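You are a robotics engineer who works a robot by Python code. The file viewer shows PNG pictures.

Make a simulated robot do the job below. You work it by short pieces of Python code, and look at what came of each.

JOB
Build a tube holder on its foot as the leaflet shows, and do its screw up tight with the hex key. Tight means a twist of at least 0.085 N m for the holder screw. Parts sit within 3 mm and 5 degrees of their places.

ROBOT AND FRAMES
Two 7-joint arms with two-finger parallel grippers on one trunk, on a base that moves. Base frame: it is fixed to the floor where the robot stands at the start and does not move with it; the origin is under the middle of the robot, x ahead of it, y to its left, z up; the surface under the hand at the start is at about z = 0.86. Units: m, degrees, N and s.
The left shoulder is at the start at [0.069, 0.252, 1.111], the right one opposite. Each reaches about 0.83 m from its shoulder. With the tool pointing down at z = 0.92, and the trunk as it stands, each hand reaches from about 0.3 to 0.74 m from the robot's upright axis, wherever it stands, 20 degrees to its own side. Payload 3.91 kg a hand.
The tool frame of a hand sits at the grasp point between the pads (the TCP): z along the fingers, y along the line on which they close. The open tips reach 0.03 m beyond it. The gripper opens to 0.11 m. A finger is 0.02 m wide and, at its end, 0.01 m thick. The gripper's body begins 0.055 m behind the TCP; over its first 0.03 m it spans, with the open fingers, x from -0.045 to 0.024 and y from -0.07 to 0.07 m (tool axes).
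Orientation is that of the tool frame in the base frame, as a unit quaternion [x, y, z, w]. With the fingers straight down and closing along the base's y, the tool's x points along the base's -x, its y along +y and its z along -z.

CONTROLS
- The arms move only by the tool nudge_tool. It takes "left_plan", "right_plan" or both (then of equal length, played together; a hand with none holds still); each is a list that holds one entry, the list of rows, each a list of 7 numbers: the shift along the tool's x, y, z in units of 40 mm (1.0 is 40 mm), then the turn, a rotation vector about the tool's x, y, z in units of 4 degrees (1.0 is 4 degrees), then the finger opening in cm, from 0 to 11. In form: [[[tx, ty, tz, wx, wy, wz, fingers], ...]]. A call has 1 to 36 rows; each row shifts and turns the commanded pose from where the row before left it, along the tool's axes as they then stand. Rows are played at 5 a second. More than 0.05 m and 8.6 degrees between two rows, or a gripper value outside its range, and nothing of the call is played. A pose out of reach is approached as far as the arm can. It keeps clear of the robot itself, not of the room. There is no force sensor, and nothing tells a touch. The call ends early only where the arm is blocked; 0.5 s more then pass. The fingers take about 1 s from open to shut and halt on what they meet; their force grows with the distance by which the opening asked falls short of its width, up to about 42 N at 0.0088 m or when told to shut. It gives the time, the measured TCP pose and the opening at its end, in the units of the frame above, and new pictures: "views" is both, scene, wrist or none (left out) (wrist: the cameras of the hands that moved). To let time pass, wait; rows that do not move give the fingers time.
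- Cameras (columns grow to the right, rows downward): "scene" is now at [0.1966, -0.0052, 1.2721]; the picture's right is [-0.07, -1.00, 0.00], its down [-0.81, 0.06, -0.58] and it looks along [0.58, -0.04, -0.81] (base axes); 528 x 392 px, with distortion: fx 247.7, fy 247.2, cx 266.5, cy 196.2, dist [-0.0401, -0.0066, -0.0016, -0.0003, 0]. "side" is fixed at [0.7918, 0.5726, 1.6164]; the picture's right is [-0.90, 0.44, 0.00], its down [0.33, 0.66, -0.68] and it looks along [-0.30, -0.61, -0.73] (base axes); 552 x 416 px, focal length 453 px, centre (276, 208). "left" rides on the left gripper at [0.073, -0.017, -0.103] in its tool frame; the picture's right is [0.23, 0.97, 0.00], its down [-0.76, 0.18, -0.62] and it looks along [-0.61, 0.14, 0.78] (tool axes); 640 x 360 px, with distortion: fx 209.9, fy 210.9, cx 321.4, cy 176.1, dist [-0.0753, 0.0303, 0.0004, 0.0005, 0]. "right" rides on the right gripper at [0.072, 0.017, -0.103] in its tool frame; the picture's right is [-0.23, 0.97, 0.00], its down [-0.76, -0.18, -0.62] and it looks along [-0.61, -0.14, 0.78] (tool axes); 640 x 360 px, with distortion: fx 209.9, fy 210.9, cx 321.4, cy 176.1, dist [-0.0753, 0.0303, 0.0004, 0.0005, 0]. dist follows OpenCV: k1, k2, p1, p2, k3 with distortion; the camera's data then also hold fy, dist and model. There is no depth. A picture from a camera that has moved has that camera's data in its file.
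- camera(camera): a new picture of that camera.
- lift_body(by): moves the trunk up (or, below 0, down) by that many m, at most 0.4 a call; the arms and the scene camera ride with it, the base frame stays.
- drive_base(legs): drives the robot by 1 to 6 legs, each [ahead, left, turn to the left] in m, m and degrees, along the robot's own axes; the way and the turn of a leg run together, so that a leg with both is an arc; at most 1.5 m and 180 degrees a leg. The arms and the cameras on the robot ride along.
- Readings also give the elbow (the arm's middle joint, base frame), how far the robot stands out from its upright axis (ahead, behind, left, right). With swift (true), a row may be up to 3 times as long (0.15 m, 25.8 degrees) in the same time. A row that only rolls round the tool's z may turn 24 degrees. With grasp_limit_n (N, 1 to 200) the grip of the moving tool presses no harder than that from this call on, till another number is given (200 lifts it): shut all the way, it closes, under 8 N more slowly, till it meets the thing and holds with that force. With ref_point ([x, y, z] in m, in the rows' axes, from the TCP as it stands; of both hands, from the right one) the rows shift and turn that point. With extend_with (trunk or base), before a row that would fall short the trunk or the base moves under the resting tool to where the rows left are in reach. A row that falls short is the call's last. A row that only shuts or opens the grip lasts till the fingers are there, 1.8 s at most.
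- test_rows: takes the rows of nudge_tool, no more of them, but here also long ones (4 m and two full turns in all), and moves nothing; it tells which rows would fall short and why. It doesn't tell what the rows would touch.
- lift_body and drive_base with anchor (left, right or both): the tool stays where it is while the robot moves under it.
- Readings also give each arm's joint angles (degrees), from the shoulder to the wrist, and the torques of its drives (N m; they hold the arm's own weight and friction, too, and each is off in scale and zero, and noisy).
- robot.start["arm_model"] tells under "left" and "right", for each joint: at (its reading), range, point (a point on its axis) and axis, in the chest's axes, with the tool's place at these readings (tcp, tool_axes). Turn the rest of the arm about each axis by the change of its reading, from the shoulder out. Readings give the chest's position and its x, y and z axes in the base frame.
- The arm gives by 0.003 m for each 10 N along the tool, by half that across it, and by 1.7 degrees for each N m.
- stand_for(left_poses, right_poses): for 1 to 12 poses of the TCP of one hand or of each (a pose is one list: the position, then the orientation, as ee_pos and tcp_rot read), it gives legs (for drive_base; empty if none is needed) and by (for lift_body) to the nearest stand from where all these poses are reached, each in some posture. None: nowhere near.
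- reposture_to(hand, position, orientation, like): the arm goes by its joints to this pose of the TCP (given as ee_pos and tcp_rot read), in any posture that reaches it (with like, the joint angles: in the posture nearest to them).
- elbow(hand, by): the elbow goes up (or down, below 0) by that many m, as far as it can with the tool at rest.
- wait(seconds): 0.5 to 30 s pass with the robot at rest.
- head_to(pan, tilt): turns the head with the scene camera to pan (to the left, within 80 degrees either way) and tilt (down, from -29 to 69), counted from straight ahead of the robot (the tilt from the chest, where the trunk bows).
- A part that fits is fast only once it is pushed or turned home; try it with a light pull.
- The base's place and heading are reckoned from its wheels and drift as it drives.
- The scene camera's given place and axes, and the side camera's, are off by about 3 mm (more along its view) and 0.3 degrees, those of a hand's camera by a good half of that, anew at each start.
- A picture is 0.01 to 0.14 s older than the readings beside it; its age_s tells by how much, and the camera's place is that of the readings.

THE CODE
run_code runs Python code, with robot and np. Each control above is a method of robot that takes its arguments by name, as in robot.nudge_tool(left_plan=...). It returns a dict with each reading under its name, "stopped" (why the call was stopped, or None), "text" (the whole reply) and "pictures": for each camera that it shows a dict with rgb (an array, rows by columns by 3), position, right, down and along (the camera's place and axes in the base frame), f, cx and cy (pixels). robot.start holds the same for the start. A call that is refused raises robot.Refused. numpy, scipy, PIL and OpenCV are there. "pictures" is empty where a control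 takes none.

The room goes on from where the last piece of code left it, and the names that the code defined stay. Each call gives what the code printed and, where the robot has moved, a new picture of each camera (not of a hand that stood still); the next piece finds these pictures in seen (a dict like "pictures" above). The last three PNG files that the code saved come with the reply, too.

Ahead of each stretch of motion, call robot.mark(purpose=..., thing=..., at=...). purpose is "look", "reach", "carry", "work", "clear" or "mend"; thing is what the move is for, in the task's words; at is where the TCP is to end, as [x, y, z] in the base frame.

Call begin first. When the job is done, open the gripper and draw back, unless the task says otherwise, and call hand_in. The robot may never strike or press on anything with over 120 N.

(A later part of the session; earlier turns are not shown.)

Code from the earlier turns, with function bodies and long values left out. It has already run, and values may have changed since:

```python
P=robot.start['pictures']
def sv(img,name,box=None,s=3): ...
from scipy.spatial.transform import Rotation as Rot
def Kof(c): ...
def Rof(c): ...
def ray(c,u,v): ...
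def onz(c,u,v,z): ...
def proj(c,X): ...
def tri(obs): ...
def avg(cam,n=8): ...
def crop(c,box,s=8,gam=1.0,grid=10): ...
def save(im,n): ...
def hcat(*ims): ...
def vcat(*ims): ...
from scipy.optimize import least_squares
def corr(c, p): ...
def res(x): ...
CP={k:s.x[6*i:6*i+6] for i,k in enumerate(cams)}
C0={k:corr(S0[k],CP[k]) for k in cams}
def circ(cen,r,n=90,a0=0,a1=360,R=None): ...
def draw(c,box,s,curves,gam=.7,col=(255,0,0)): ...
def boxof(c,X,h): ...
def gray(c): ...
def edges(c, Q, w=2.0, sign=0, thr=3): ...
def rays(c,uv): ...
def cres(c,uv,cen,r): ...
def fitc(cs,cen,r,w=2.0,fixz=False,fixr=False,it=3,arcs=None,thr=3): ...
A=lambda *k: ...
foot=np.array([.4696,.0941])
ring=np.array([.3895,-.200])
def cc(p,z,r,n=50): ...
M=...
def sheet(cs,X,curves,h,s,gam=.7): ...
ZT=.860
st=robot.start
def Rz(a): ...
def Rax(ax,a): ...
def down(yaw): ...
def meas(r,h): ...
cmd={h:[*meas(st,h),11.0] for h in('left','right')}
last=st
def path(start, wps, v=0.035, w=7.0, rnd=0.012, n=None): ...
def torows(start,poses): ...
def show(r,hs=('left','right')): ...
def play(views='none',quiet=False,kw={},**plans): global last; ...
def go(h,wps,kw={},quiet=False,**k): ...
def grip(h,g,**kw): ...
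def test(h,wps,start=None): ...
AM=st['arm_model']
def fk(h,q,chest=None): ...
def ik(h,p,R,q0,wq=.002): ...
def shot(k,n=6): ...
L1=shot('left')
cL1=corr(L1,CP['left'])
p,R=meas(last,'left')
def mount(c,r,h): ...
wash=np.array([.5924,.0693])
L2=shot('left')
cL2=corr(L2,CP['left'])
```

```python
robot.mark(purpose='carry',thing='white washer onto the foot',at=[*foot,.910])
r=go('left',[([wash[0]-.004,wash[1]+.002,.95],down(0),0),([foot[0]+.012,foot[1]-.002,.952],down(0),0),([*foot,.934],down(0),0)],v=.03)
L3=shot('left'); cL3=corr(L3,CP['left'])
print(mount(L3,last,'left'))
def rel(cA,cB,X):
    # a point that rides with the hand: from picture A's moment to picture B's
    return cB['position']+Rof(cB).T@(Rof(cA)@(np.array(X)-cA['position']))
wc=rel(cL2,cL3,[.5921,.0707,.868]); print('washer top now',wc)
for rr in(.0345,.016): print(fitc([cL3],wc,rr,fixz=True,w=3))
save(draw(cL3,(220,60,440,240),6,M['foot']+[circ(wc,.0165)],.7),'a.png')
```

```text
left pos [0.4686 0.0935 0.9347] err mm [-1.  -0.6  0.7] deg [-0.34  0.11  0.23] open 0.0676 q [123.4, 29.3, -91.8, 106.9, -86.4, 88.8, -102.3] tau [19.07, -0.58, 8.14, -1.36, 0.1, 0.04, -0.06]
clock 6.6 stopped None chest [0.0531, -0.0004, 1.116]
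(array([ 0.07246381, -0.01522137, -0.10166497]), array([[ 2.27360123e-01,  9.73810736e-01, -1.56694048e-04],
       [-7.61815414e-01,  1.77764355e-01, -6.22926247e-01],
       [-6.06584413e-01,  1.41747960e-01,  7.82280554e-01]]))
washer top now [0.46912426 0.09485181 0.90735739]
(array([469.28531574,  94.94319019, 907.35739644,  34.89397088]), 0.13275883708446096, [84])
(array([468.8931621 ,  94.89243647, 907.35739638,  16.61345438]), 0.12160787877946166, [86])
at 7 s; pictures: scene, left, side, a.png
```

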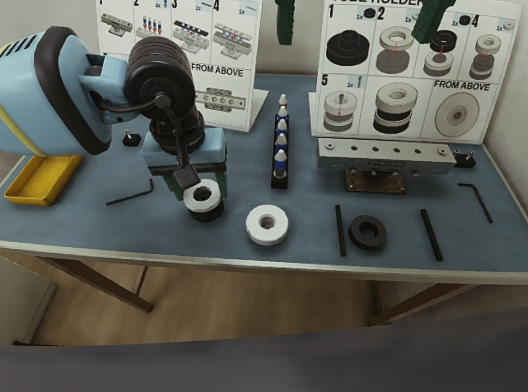

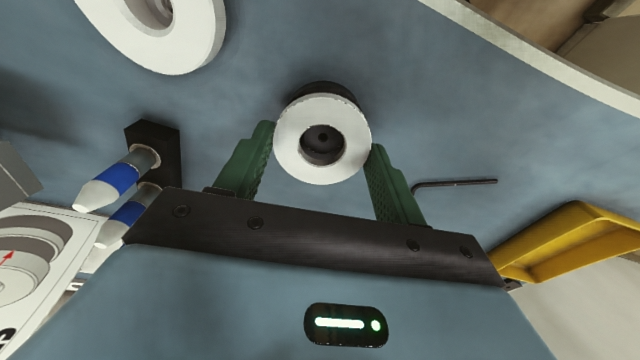

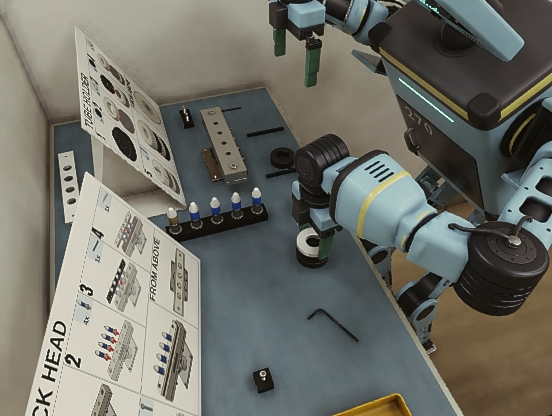

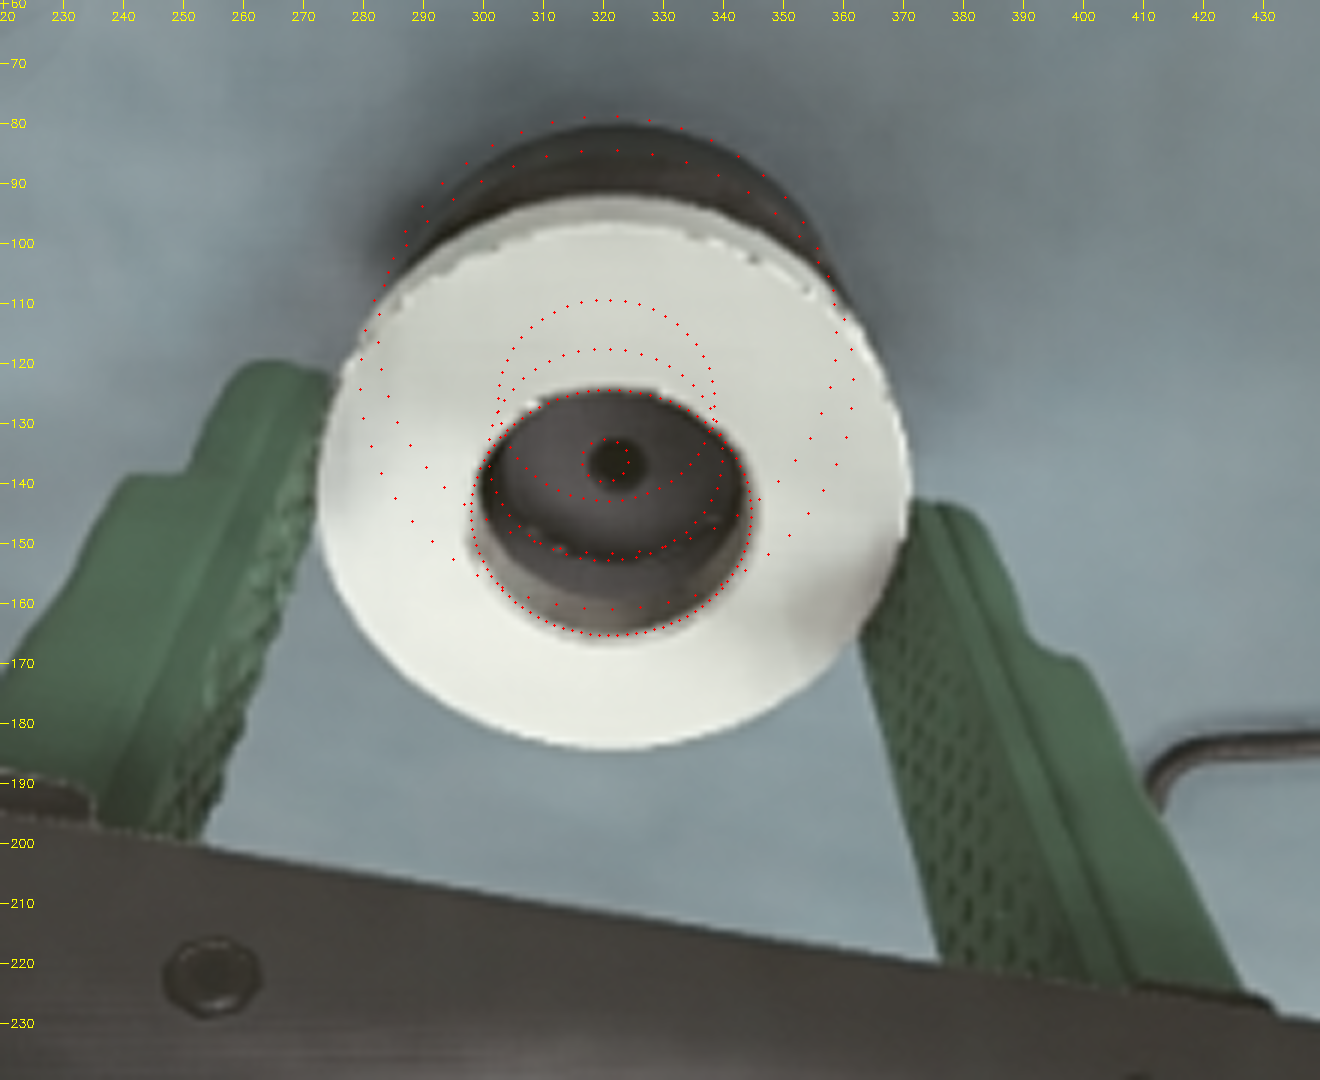

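```python
print(fitc([cL3],np.r_[.470,.0953,.8917],.004,fixz=True,w=2))
print(onz(cL3,322.4,136.9,.8917))
print(tri([(cL3,322.4,136.9),(C0['scene'],203.5,198.9),(C0['side'],312.7,245.5),(C0['left'],202.2,85.3),(C0['right'],426.9,66.3)]))
c=robot.camera(camera='left')['pictures']['left']; print(c['position'],L3['position'],seen['left']['position'])
for n in('scene','side'):
    c=corr(shot(n),CP[n]); globals()['t_'+n]=c
save(sheet([t_scene,t_side],[*foot,.89],M['foot']+[circ(wc,.0165),circ(wc,.0345)],32,10),'a.png')
```

```text
(array([469.96804383,  95.79742542, 891.7000002 ,   3.83680775]), 0.04787118211632842, [90])
[0.46975236 0.09570594 0.8917    ]
(array([0.46964368, 0.09452045, 0.89173901]), [1.2, 0.4, 0.4, 0.3, 0.4])
[0.3964 0.0786 1.0366] [0.3964 0.0786 1.0366] [0.3964 0.0786 1.0366]
at 7 s; pictures: a.png
```

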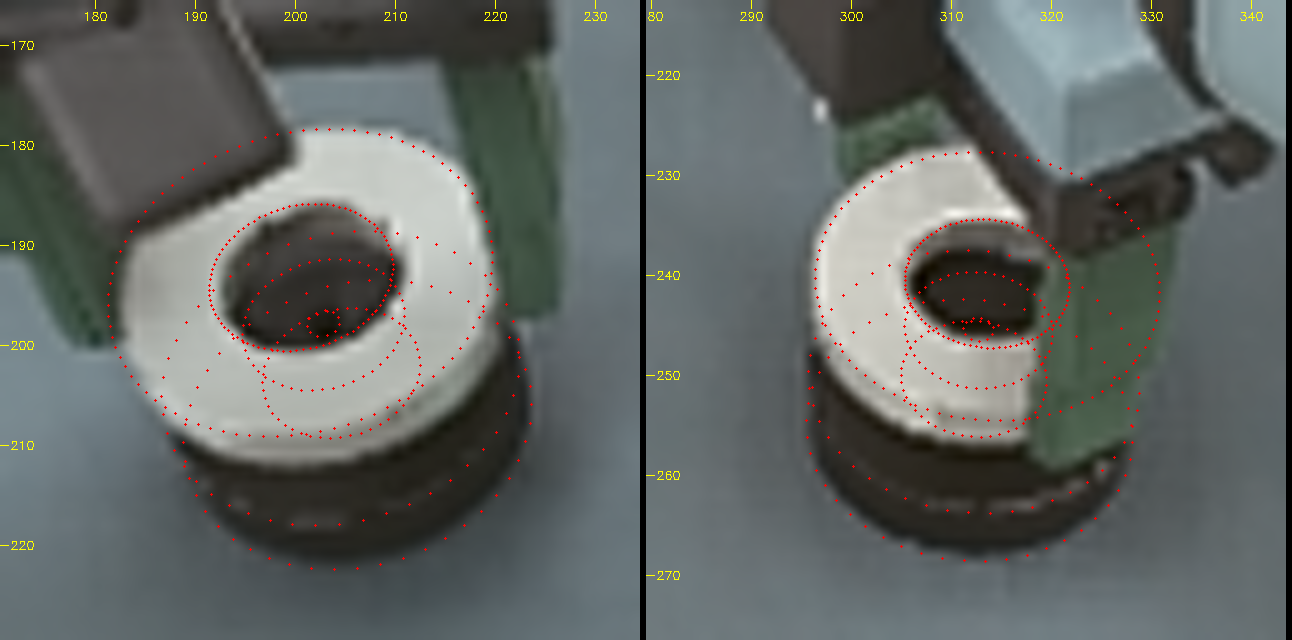

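```python
p=cmd['left'][0]+[.0011,.0007,-.0075]
r=go('left',[(p,down(0),0)],v=.006)
L4=shot('left'); cL4=corr(L4,CP['left']); print(mount(L4,last,'left')[0])
wc=rel(cL2,cL4,[.5921,.0707,.868]); print('washer top now',wc)
for rr in(.0345,.016): print(fitc([cL4],wc,rr,fixz=True,w=3))
x,_,_=fitc([cL4],np.r_[.470,.0953,.8917],.0038,fixz=True,w=2.5); print(x)
save(draw(cL4,(260,80,380,200),9,[circ(wc,.0165),circ(wc-[0,0,.008],.016),circ(x[:3]/1000,.015),circ(x[:3]/1000,.0038,20)],.7),'a.png')
```

```text
left pos [0.4708 0.0935 0.9271] err mm [ 0.1 -1.3  0.6] deg [-0.46  0.23  0.11] open 0.0676 q [122.6, 29.2, -92.2, 106.7, -87.1, 88.3, -102.5] tau [18.09, -0.77, 8.71, -1.69, -0.08, -0.03, 0.03]
clock 7.5 stopped None chest [0.0529, -0.0003, 1.1165]
[ 0.07394644 -0.01618207 -0.10347838]
washer top now [0.46994343 0.09398199 0.90167831]
(array([470.12625787,  94.09657737, 901.67831453,  34.86129368]), 0.14490676353029822, [86])
(array([469.68658436,  93.97646855, 901.67831396,  16.5920476 ]), 0.08468657073813259, [88])
[470.18909743  95.06336281 891.70000058   3.85668028]
at 8 s; pictures: scene, left, side, a.png
```

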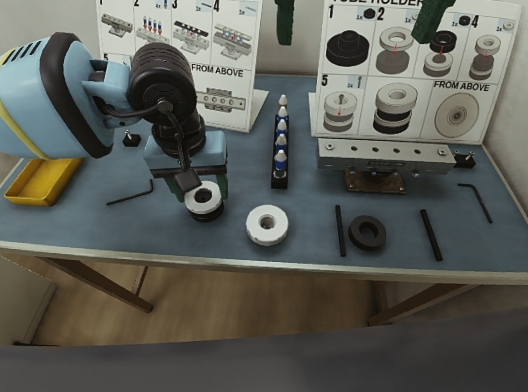

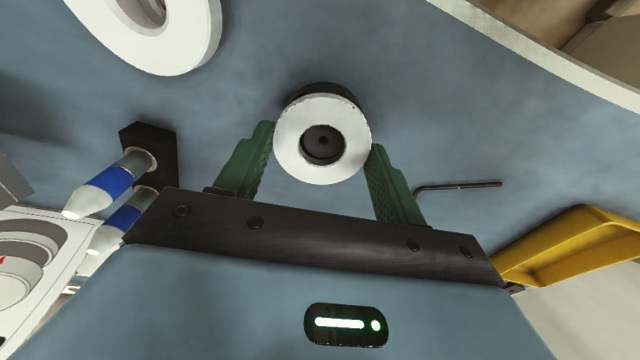

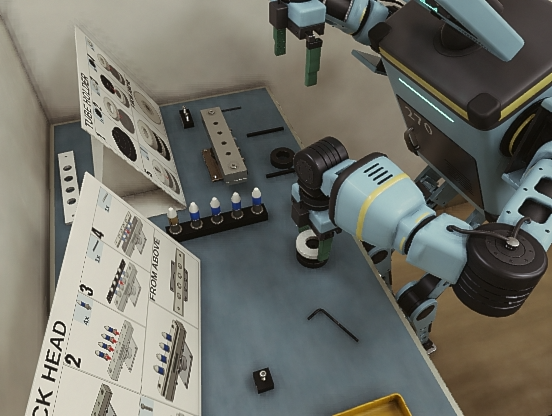

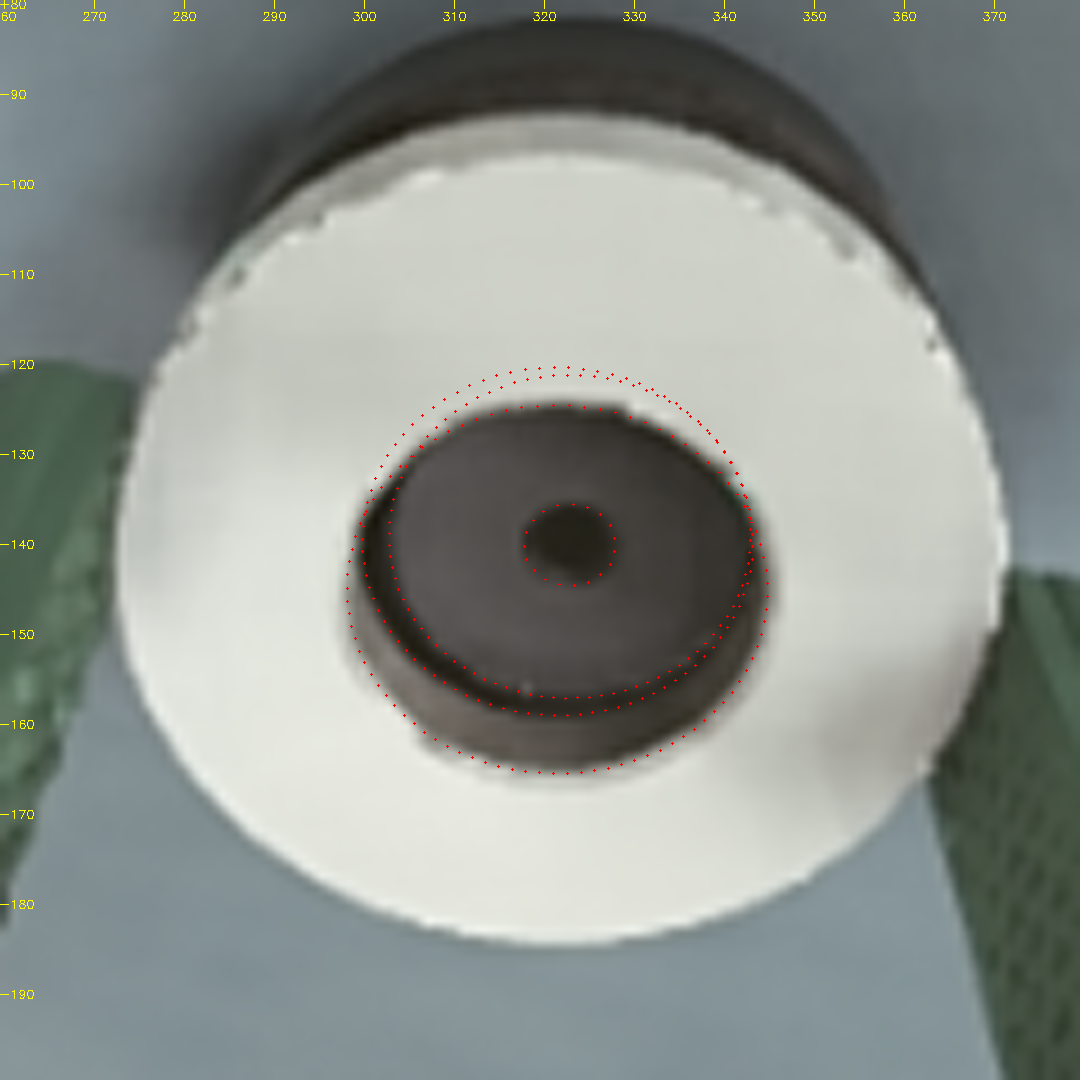

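```python
p=cmd['left'][0]+[.0002,.0012,0]
r=play(left=[[p+[0,0,-.0005],down(0),0],[p+[0,0,-.0015],down(0),0],[p+[0,0,-.004],down(0),0],[p+[0,0,-.008],down(0),0],[p+[0,0,-.013],down(0),0],[p+[0,0,-.0165],down(0),0],[p+[0,0,-.018],down(0),0]])
L5=shot('left'); cL5=corr(L5,CP['left']); print(mount(L5,last,'left')[0])
wc=rel(cL2,cL5,[.5921,.0707,.868]); print('washer top now',wc)
for rr in(.0345,.016): print(fitc([cL5],wc,rr,fixz=True,w=3))
x,_,_=fitc([cL5],np.r_[.470,.095,.8917],.0038,fixz=True,w=2.5); print(x)
save(draw(cL5,(260,80,380,200),8,[circ(wc,.0165),circ(x[:3]/1000,.015),circ(x[:3]/1000,.0038,20)],.7),'a.png')
```

```text
left pos [0.4711 0.0958 0.9124] err mm [ 0.2 -0.2  3.9] deg [-0.34  0.11  0.23] open 0.0676 q [121.1, 29.3, -93.1, 106.6, -88.9, 87.2, -102.7] tau [16.47, -1.42, 7.13, -1.26, 0.07, -0.17, -0.16]
clock 9.1 stopped None chest [0.0524, -0.0011, 1.1168]
[ 0.07387579 -0.01762289 -0.10284776]
washer top now [0.47015288 0.09494953 0.88624226]
(array([470.30422317,  95.07440994, 886.24226406,  34.89281135]), 0.1199590121478411, [86])
(array([470.54261709,  95.07131434, 886.24226335,  17.60301587]), 0.07084598222848772, [90])
[469.94462829  94.85887204 891.70000061   3.88221806]
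at 9 s; pictures: scene, left, side, a.png
```

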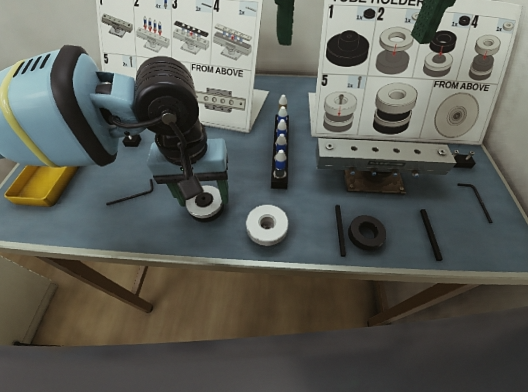

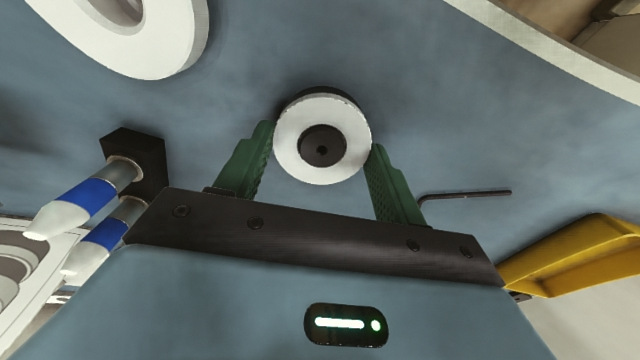

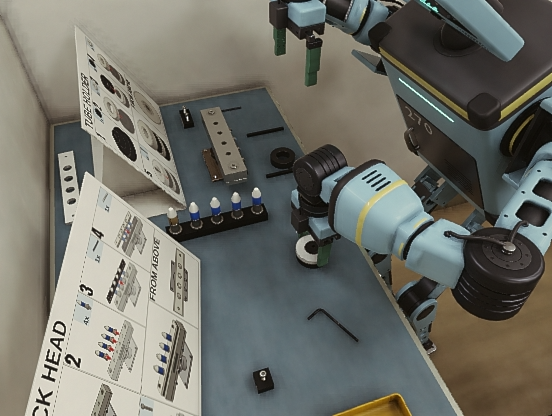

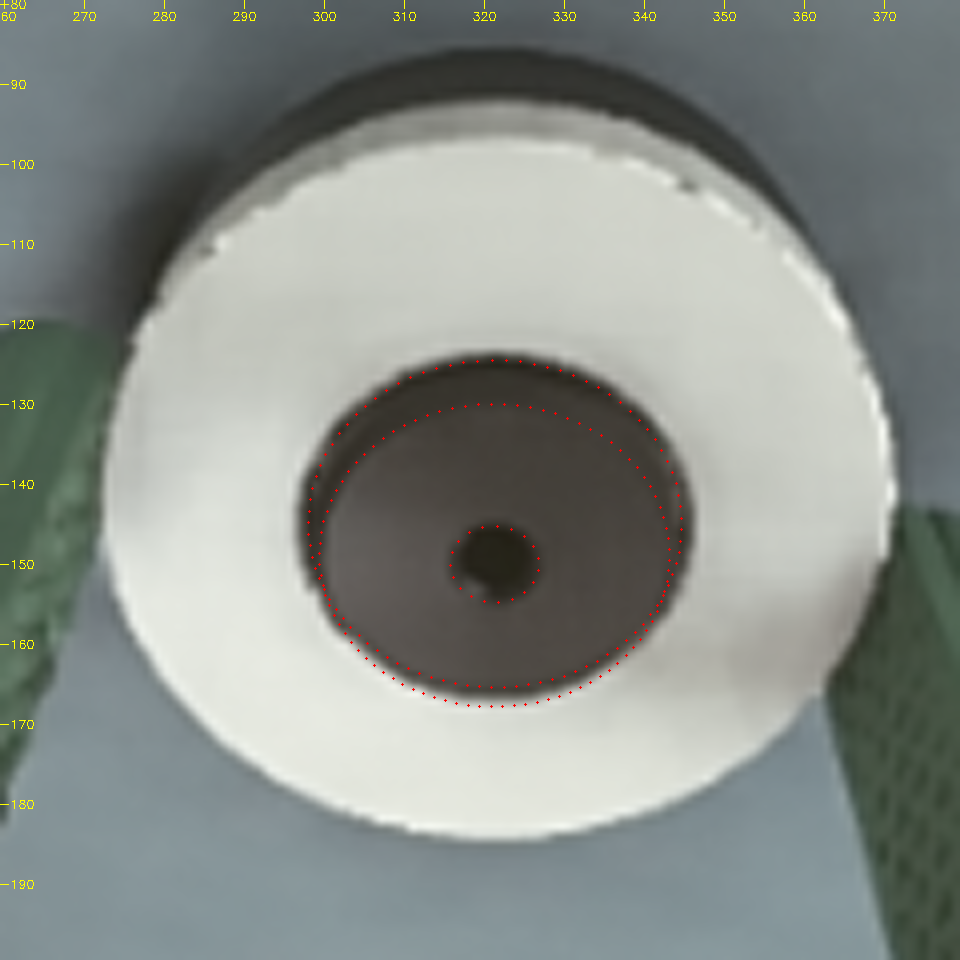

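```python
screw=np.array([.6745,.289])
robot.mark(purpose='clear',thing='white washer',at=[*screw,.965])
r=grip('left',8.2)
p=cmd['left'][0]
r=go('left',[(p+[0,0,.05],down(0),8.2),([.53,.16,.99],down(0),7),([screw[0]-.01,screw[1]-.01,.985],down(0),4),([*screw,.96],down(0),3.5)],v=.04)
L6=shot('left'); cL6=corr(L6,CP['left'])
t_scene=corr(shot('scene'),CP['scene']); t_side=corr(shot('side'),CP['side'])
print(fitc([t_scene,t_side],np.r_[foot,.885],.0347,w=2))
save(sheet([t_scene,t_side],[*foot,.88],[cc(foot,.884,.0347),cc(foot,.876,.0347),cc(foot,ZT,.034),cc(foot,.8917,.015)],28,10),'a.png')
save(crop(cL6,boxof(cL6,[*screw,.88],35),12,.8),'b.png')
```

```text
left pos [0.4703 0.0966 0.9093] err mm [-0.6  0.6  0.8] deg [-0.34  0.11  0.23] open 0.0816 q [121.0, 29.4, -93.2, 106.9, -89.1, 87.0, -102.4] tau [17.81, -0.33, 8.74, -0.87, 0.08, -0.1, -0.07]
clock 9.7 stopped None chest [0.0527, -0.001, 1.1167]
left pos [0.6754 0.289  0.9599] err mm [ 0.9  0.  -0.1] deg [-0.11  0.11 -0.11] open 0.0345 q [123.6, 26.8, -90.4, 48.7, -88.1, 93.8, -158.2] tau [23.72, -0.74, 6.26, -1.05, 0.0, -0.07, -0.07]
clock 12.3 stopped None chest [0.0528, -0.001, 1.1165]
(array([470.33378821,  94.02396371, 886.32934908,  34.44643635]), 0.22941315476403268, [90, 50])
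at 12 s; pictures: scene, left, side, a.png, b.png
```

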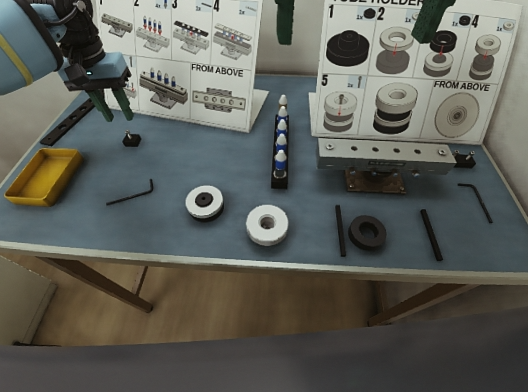

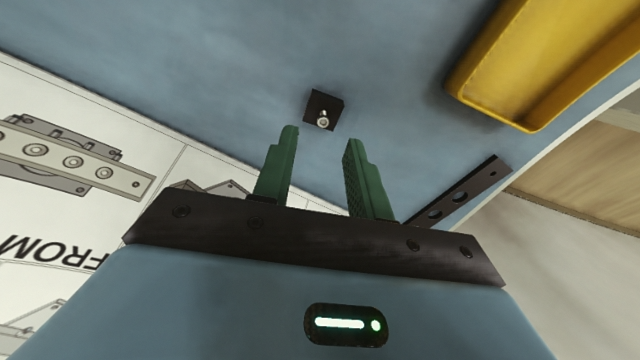

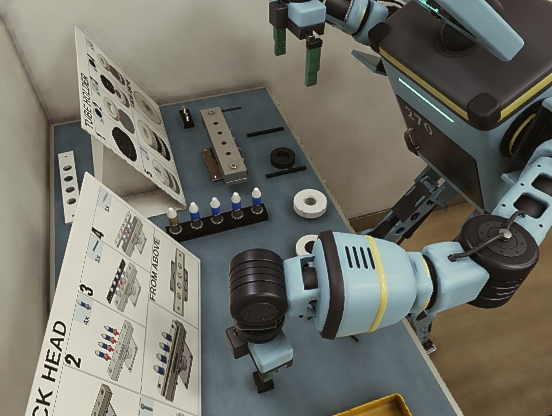

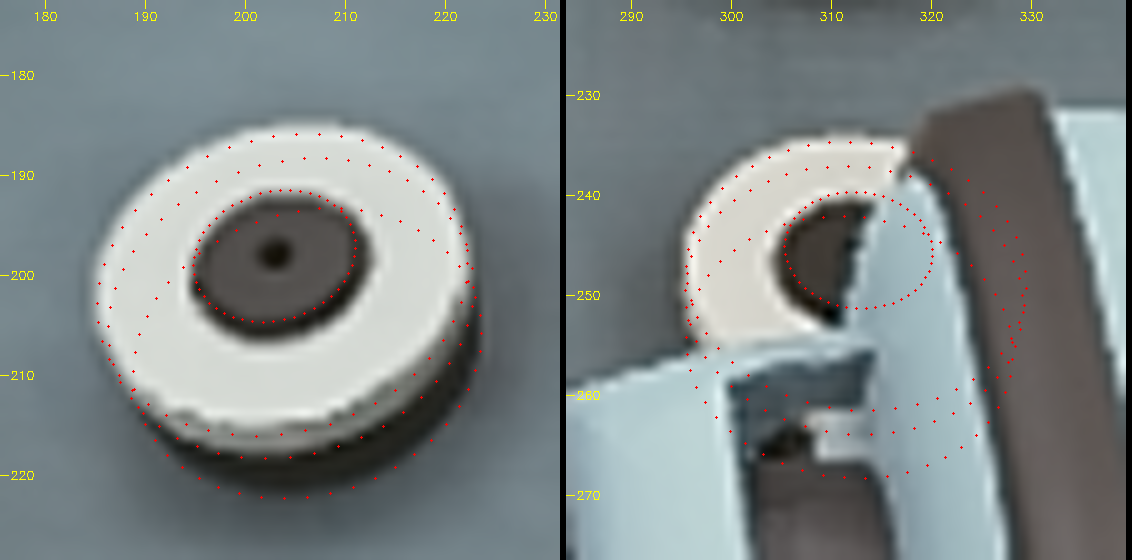

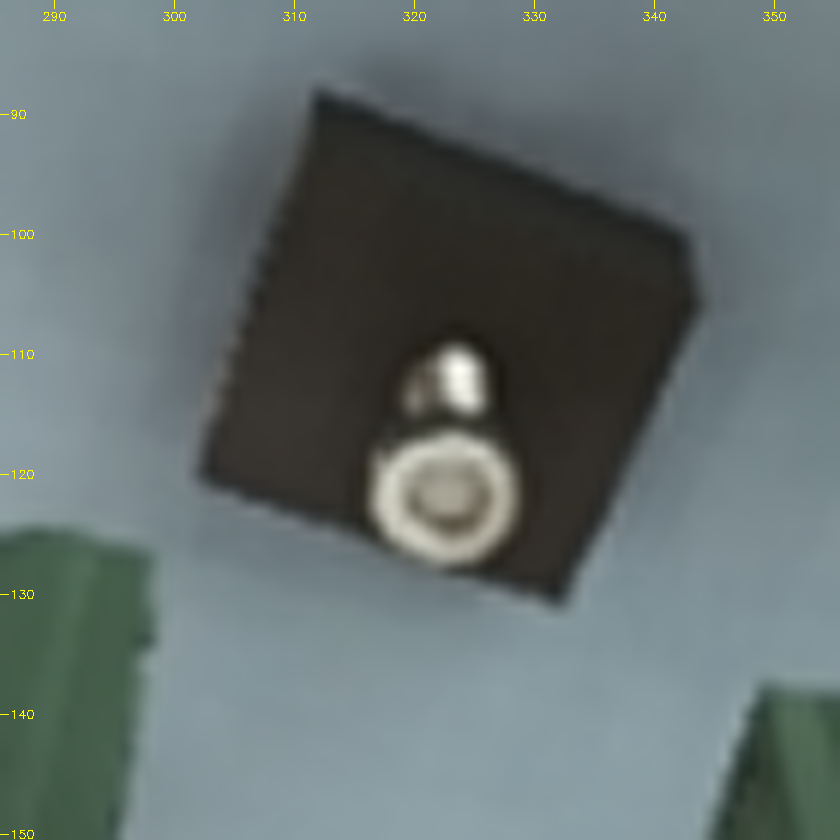

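```python
YR=58
test('right',[([*ring,.94],down(YR),8.0),([*ring,.895],down(YR),8.0),([*ring,.96],down(YR),8.0),([*foot,.96],down(YR),8.0)])
robot.mark(purpose='reach',thing='black ring',at=[*ring,.896])
r=go('right',[([ring[0]+.004,ring[1]+.012,.99],down(YR),8.0),([*ring,.935],down(YR),8.0)],v=.04)
R1=shot('right'); cR1=corr(R1,CP['right']); print(mount(R1,last,'right')[0])
for rr in(.0313,.0168): print(fitc([cR1],np.r_[ring,.878],rr,fixz=True,w=3,thr=1.5), fitc([cR1,C0['scene'],C0['side']],np.r_[ring,.878],rr,w=3,thr=1.5))
def fingers(h,p=None,R=None,g=None):
    p=cmd[h][0] if p is None else p; R=cmd[h][1] if R is None else R; g=cmd[h][2] if g is None else g
    out=[]
    for sg in(1,-1):
        c4=np.array([[.01,g/200,.03],[-.01,g/200,.03],[-.01,g/200+.01,.03],[.01,g/200+.01,.03],[.01,g/200,.03]])*[1,sg,1]
        out.append(np.vstack([np.linspace(a,b,8) for a,b in zip(c4[:-1],c4[1:])])@R.T+p)
    return out
save(draw(cR1,(200,50,460,220),5,M['ring']+fingers('right',np.r_[ring,.896])+fingers('right'),.7),'a.png')
```

```text
every row is in reach
right pos [ 0.3882 -0.2008  0.9359] err mm [-1.3 -0.8  0.9] deg [0.14 0.21 0.05] open 0.0799 q [122.8, 52.0, -89.6, 130.5, -86.3, 90.9, -159.6] tau [14.78, 0.42, 6.32, -3.52, 0.04, -0.03, 0.04]
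clock 15.3 stopped None chest [0.0516, -0.0003, 1.114]
[ 0.07102621  0.01649244 -0.10194095]
(array([ 390.67715457, -197.13864869,  878.00000198,   31.44905575]), 0.21140884695527648, [88]) (array([ 389.61089532, -200.13474763,  877.73872856,   31.29333274]), 0.32466729691341817, [30, 88, 85])
(array([ 390.26309603, -197.40978436,  878.00000057,   17.5043507 ]), 0.07715245158361993, [86]) (array([ 389.25432537, -198.38950814,  880.73553263,   17.09005621]), 0.3507311739035304, [86, 84, 71])
at 15 s; pictures: scene, right, side, a.png
```

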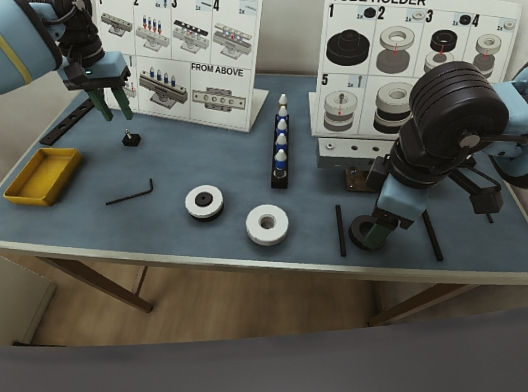

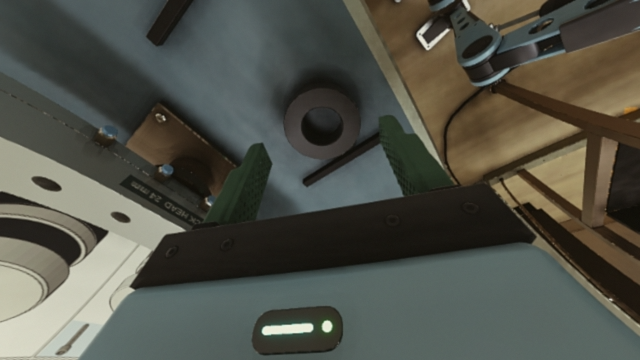

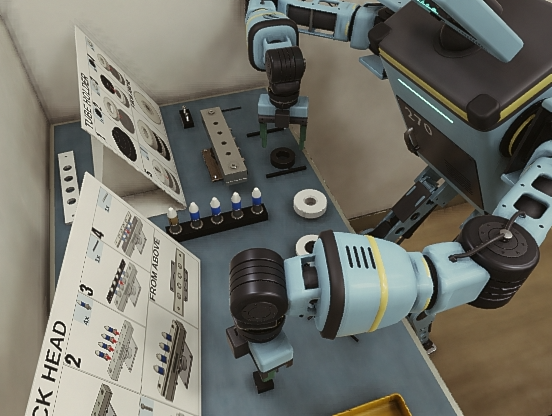

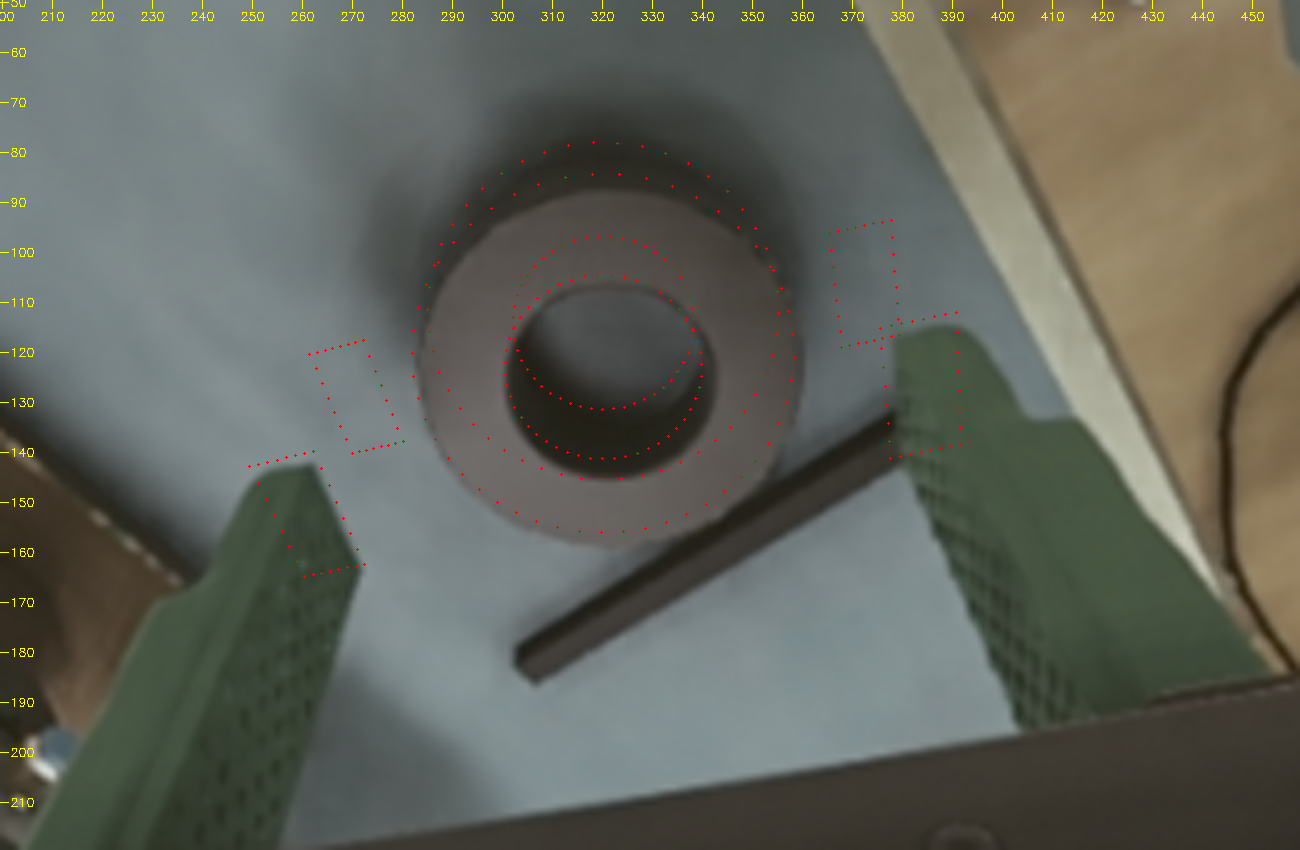

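```python
ring=np.array([.390,-.1987])
r=go('right',[([ring[0]+.0005,ring[1]+.0003,.8955],down(YR),7.8)],v=.02)
r=grip('right',0,grasp_limit_n=25)
R2=shot('right'); cR2=corr(R2,CP['right']); print(mount(R2,last,'right')[0])
for z in(.878,.880):
  for rr in(.0313,.0172): print(fitc([cR2],np.r_[ring+[.0005,.001],z],rr,fixz=True,w=3,thr=1.5))
save(draw(cR2,(220,70,440,220),5,[cc(ring,.878,.0313),cc(ring,.878,.017),cc(ring,ZT,.016)]+fingers('right',*meas(last,'right'),g=last['right_gripper_width']*100),.7),'a.png')
```

```text
right pos [ 0.3904 -0.1974  0.8969] err mm [-0.1  1.   1.4] deg [0.09 0.31 0.05] open 0.0784 q [118.0, 51.3, -92.2, 129.7, -92.6, 88.0, -159.6] tau [14.62, 1.28, 5.84, -2.64, -0.15, -0.11, 0.06]
clock 16.5 stopped None chest [0.0515, -0.0003, 1.114]
right pos [ 0.39   -0.1972  0.8971] err mm [-0.5  1.2  1.6] deg [ 0.17 -0.3   0.05] open 0.062 q [118.0, 51.4, -92.2, 130.1, -93.0, 87.9, -159.3] tau [15.62, 1.35, 5.76, -2.13, -0.1, -0.14, 0.14]
clock 17.4 stopped None chest [0.0515, -0.0003, 1.114]
[ 0.07182828  0.01539281 -0.10162367]
(array([ 391.52233772, -197.42324191,  878.00000191,   31.65955358]), 0.1907298080344698, [74])
(array([ 391.6677084 , -197.49091176,  878.00000142,   17.45614709]), 0.10489177411449058, [85])
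(array([ 390.64297451, -198.28667917,  880.00000191,   31.13143959]), 0.1901328348035726, [74])
(array([ 390.78630192, -198.35301689,  880.00000142,   17.16488263]), 0.10325159510956791, [85])
at 17 s; pictures: scene, right, side, a.png
```

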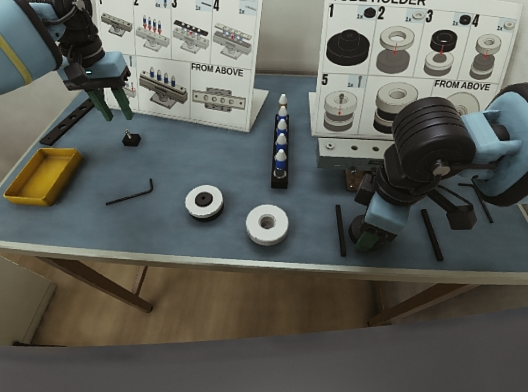

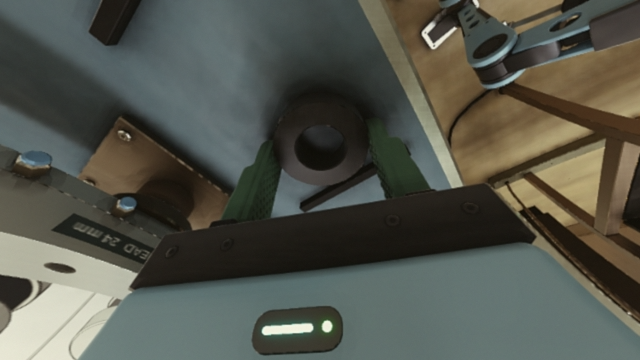

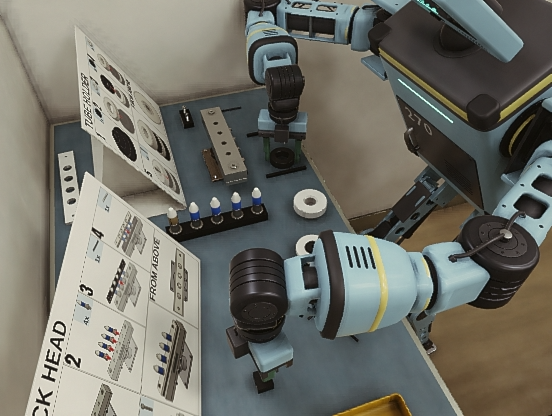

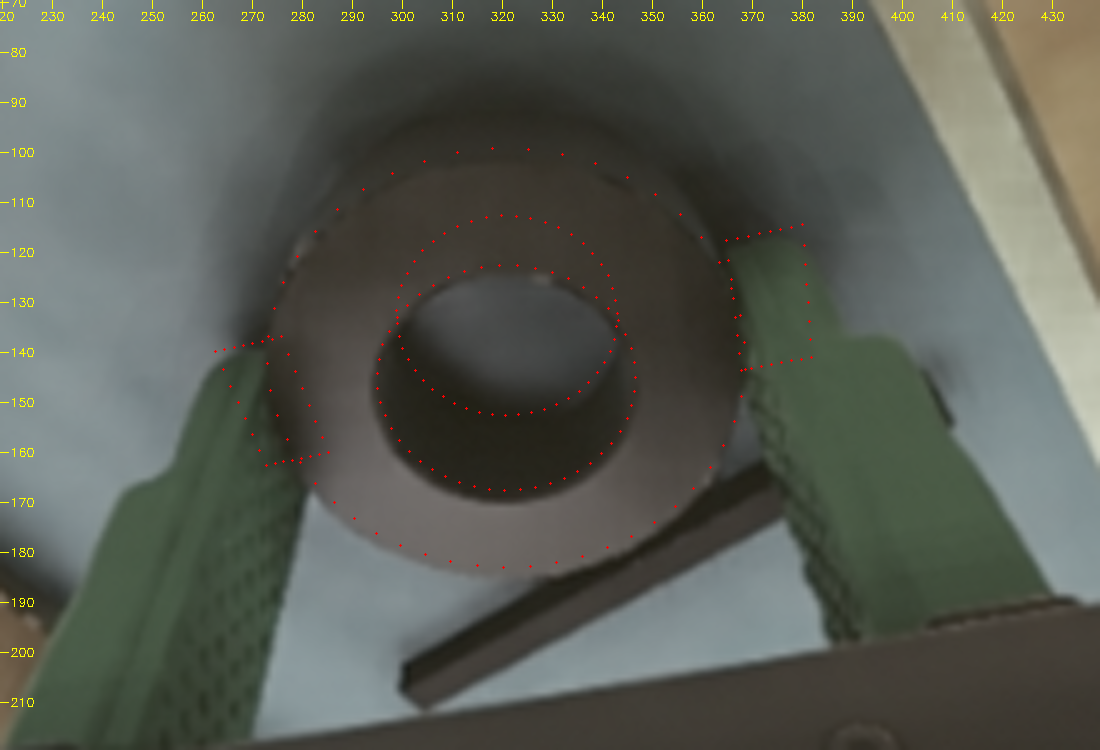

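```python
foot=np.array([.4700,.0946])
robot.mark(purpose='carry',thing='black ring onto the foot',at=[*foot,.923])
r=go('right',[([ring[0]+.002,ring[1]+.004,.958],down(YR),0),([foot[0]-.008,foot[1]-.025,.962],down(YR),0),([*foot,.935],down(YR),0)],v=.035)
R3=shot('right'); cR3=corr(R3,CP['right']); print(mount(R3,last,'right')[0])
rc=rel(cR2,cR3,[.3909,-.1981,.8795]); print('ring top now',rc)
for rr in(.0313,.0172): print(fitc([cR3],rc,rr,fixz=True,w=3,thr=1.5))
save(draw(cR3,(250,70,390,200),8,[circ(rc,.0172),circ(rc,.0313),circ(rc-[0,0,.0195],.016),cc(foot,.8917,.015),cc(foot,.8917,.0038,20),cc(foot,.886,.0347),cc(foot,.886,.017)],.6),'a.png')
```

```text
right pos [0.4704 0.0947 0.935 ] err mm [0.4 0.1 0. ] deg [-0.26 -0.01 -0.  ] open 0.062 q [122.5, -2.8, -90.3, 79.6, -86.9, 90.3, -155.6] tau [20.97, 1.78, 7.25, -2.65, -0.07, -0.1, 0.03]
clock 20.4 stopped None chest [0.0516, -0.0001, 1.1137]
[ 0.0724901   0.01493389 -0.10277152]
ring top now [0.47113696 0.09320544 0.91865035]
(array([470.88235594,  92.7162832 , 918.65035612,  31.24162527]), 0.10904413685501602, [81])
(array([471.44118283,  93.06546514, 918.65035651,  17.08677366]), 0.20321450060297244, [72])
at 20 s; pictures: scene, right, side, a.png
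```

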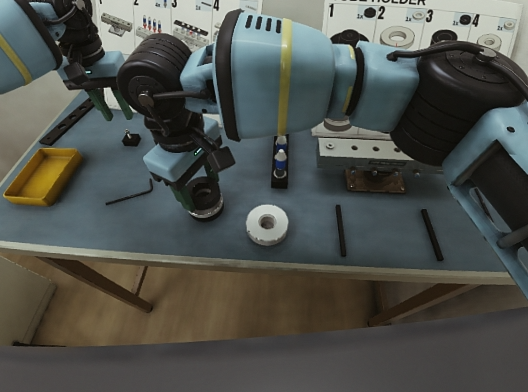

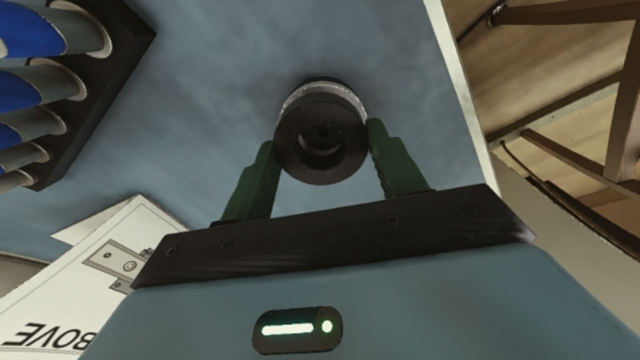

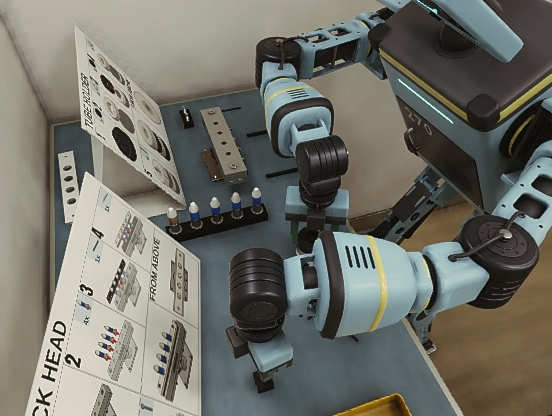

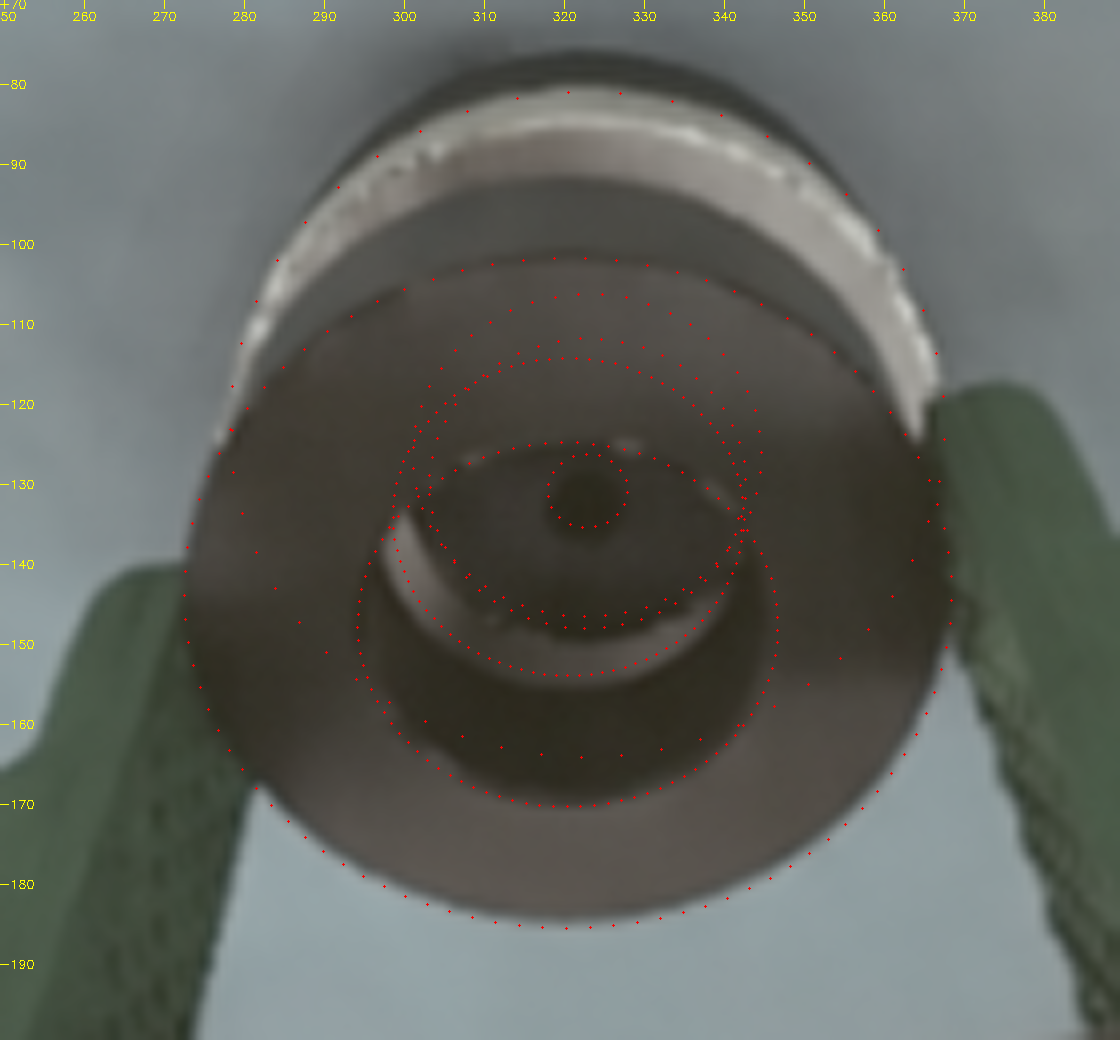

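```python
def fitarc(c,cen,r,a0,a1,w=2.5,sign=0,thr=1,fixr=True):
    x=np.r_[cen[:2],r]*1000.
    for _ in range(3):
        E=edges(c,circ([x[0]/1000,x[1]/1000,cen[2]],x[2]/1000,70,a0,a1),w,sign,thr)
        s=least_squares(lambda y:np.r_[cres(c,E,np.r_[y[:2]/1000,cen[2]],y[2]/1000)*1000,(y[2]-r*1000)*100*fixr],x,loss='cauchy',f_scale=.3); x=s.x; w=max(1.2,w*.7)
    return x.round(2),round(float(np.median(np.abs(s.fun))),2),len(E)
for z in(.8917,.893):
    print('hole',z,fitarc(cR3,np.r_[.4708,.0959,z],.0038,0,356,fixr=False,thr=.7), onz(cR3,322.7,132.4,z))
a=180+YR
print('washer top',fitarc(cR3,np.r_[.4712,.0966,.886],.034,a-60,a+60,w=1.5), 'foot bottom',fitarc(cR3,np.r_[.471,.096,.860],.0335,a-50,a+50,w=2))
print('ring bottom out',fitarc(cR3,rc-[0,0,.0195],.031,a-60,a+60,w=2),'ring bottom in',fitarc(cR3,rc-[0,0,.0195],.0165,YR-70,YR+70,w=2,fixr=False))
print('ring top out',fitarc(cR3,rc,.0312,YR-120,YR+120,w=2,fixr=False))
t_scene=corr(shot('scene'),CP['scene'])
save(crop(t_scene,(175,165,235,230),12,.6),'a.png')
```

```text
hole 0.8917 (array([471.45,  95.74,   3.76]), 0.1, 70) [0.47099869 0.09532258 0.8917    ]
hole 0.893 (array([470.99,  95.27,   3.73]), 0.1, 70) [0.47054242 0.09485424 0.893     ]
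washer top (array([471.67,  96.13,  34.  ]), 0.12, 38) foot bottom (array([470.93,  95.2 ,  33.5 ]), 0.12, 64)
ring bottom out (array([470.9 ,  92.78,  31.  ]), 0.08, 70) ring bottom in (array([471.8 ,  93.49,  16.63]), 0.06, 70)
ring top out (array([470.75,  92.58,  31.38]), 0.08, 65)
at 20 s; pictures: a.png
```

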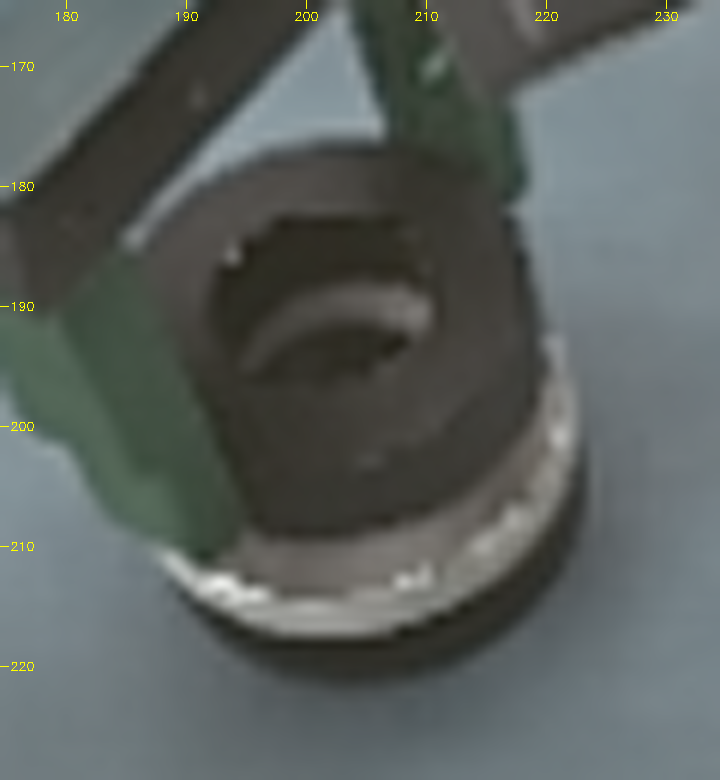

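```python
p=cmd['right'][0]+[.0002,.0026,-.005]
r=go('right',[(p,down(YR),0)],v=.005)
def ringoff():
    global R4,cR4,rc
    R4=shot('right'); cR4=corr(R4,CP['right']); print(mount(R4,last,'right')[0])
    rc=rel(cR3,cR4,[.47085,.0927,.91865]); print('ring top now',rc)
    print('ring top out',fitarc(cR4,rc,.0312,YR-120,YR+120,w=2,fixr=False))
    x=fitarc(cR4,np.r_[.4711,.0954,.8925],.0038,0,356,w=3,fixr=False,thr=.7); print('hole',x)
    print('washer top',fitarc(cR4,np.r_[.4714,.096,.8865],.034,a-50,a+50,w=1.5), 'foot bottom',fitarc(cR4,np.r_[.471,.0954,.860],.0335,a-50,a+50,w=2))
    h=x[0][:2]/1000
    save(draw(cR4,(260,70,380,195),8,[circ(rc,.0172),circ(rc,.0313),circ(rc-[0,0,.0195],.0165),cc(h,.8925,.015),cc(h,.8925,.0038,20)],.5),'a.png')
ringoff()
```

```text
right pos [0.4711 0.0962 0.9283] err mm [ 0.9 -1.  -1.7] deg [-0.26 -0.01 -0.1 ] open 0.062 q [122.0, -3.2, -90.6, 79.3, -87.3, 89.8, -155.6] tau [20.98, 0.71, 7.13, -3.39, -0.05, -0.06, 0.08]
clock 21.2 stopped None chest [0.0516, -0.0004, 1.1137]
[ 0.0722276   0.01640481 -0.10417632]
ring top now [0.47060487 0.09560328 0.91359083]
ring top out (array([470.53,  95.55,  31.38]), 0.09, 67)
hole (array([470.4 ,  96.38,   3.1 ]), 0.17, 62)
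washer top (array([471.05,  95.49,  34.  ]), 0.15, 45) foot bottom (array([470.67,  96.36,  33.5 ]), 0.11, 62)
at 21 s; pictures: scene, right, side, a.png
```

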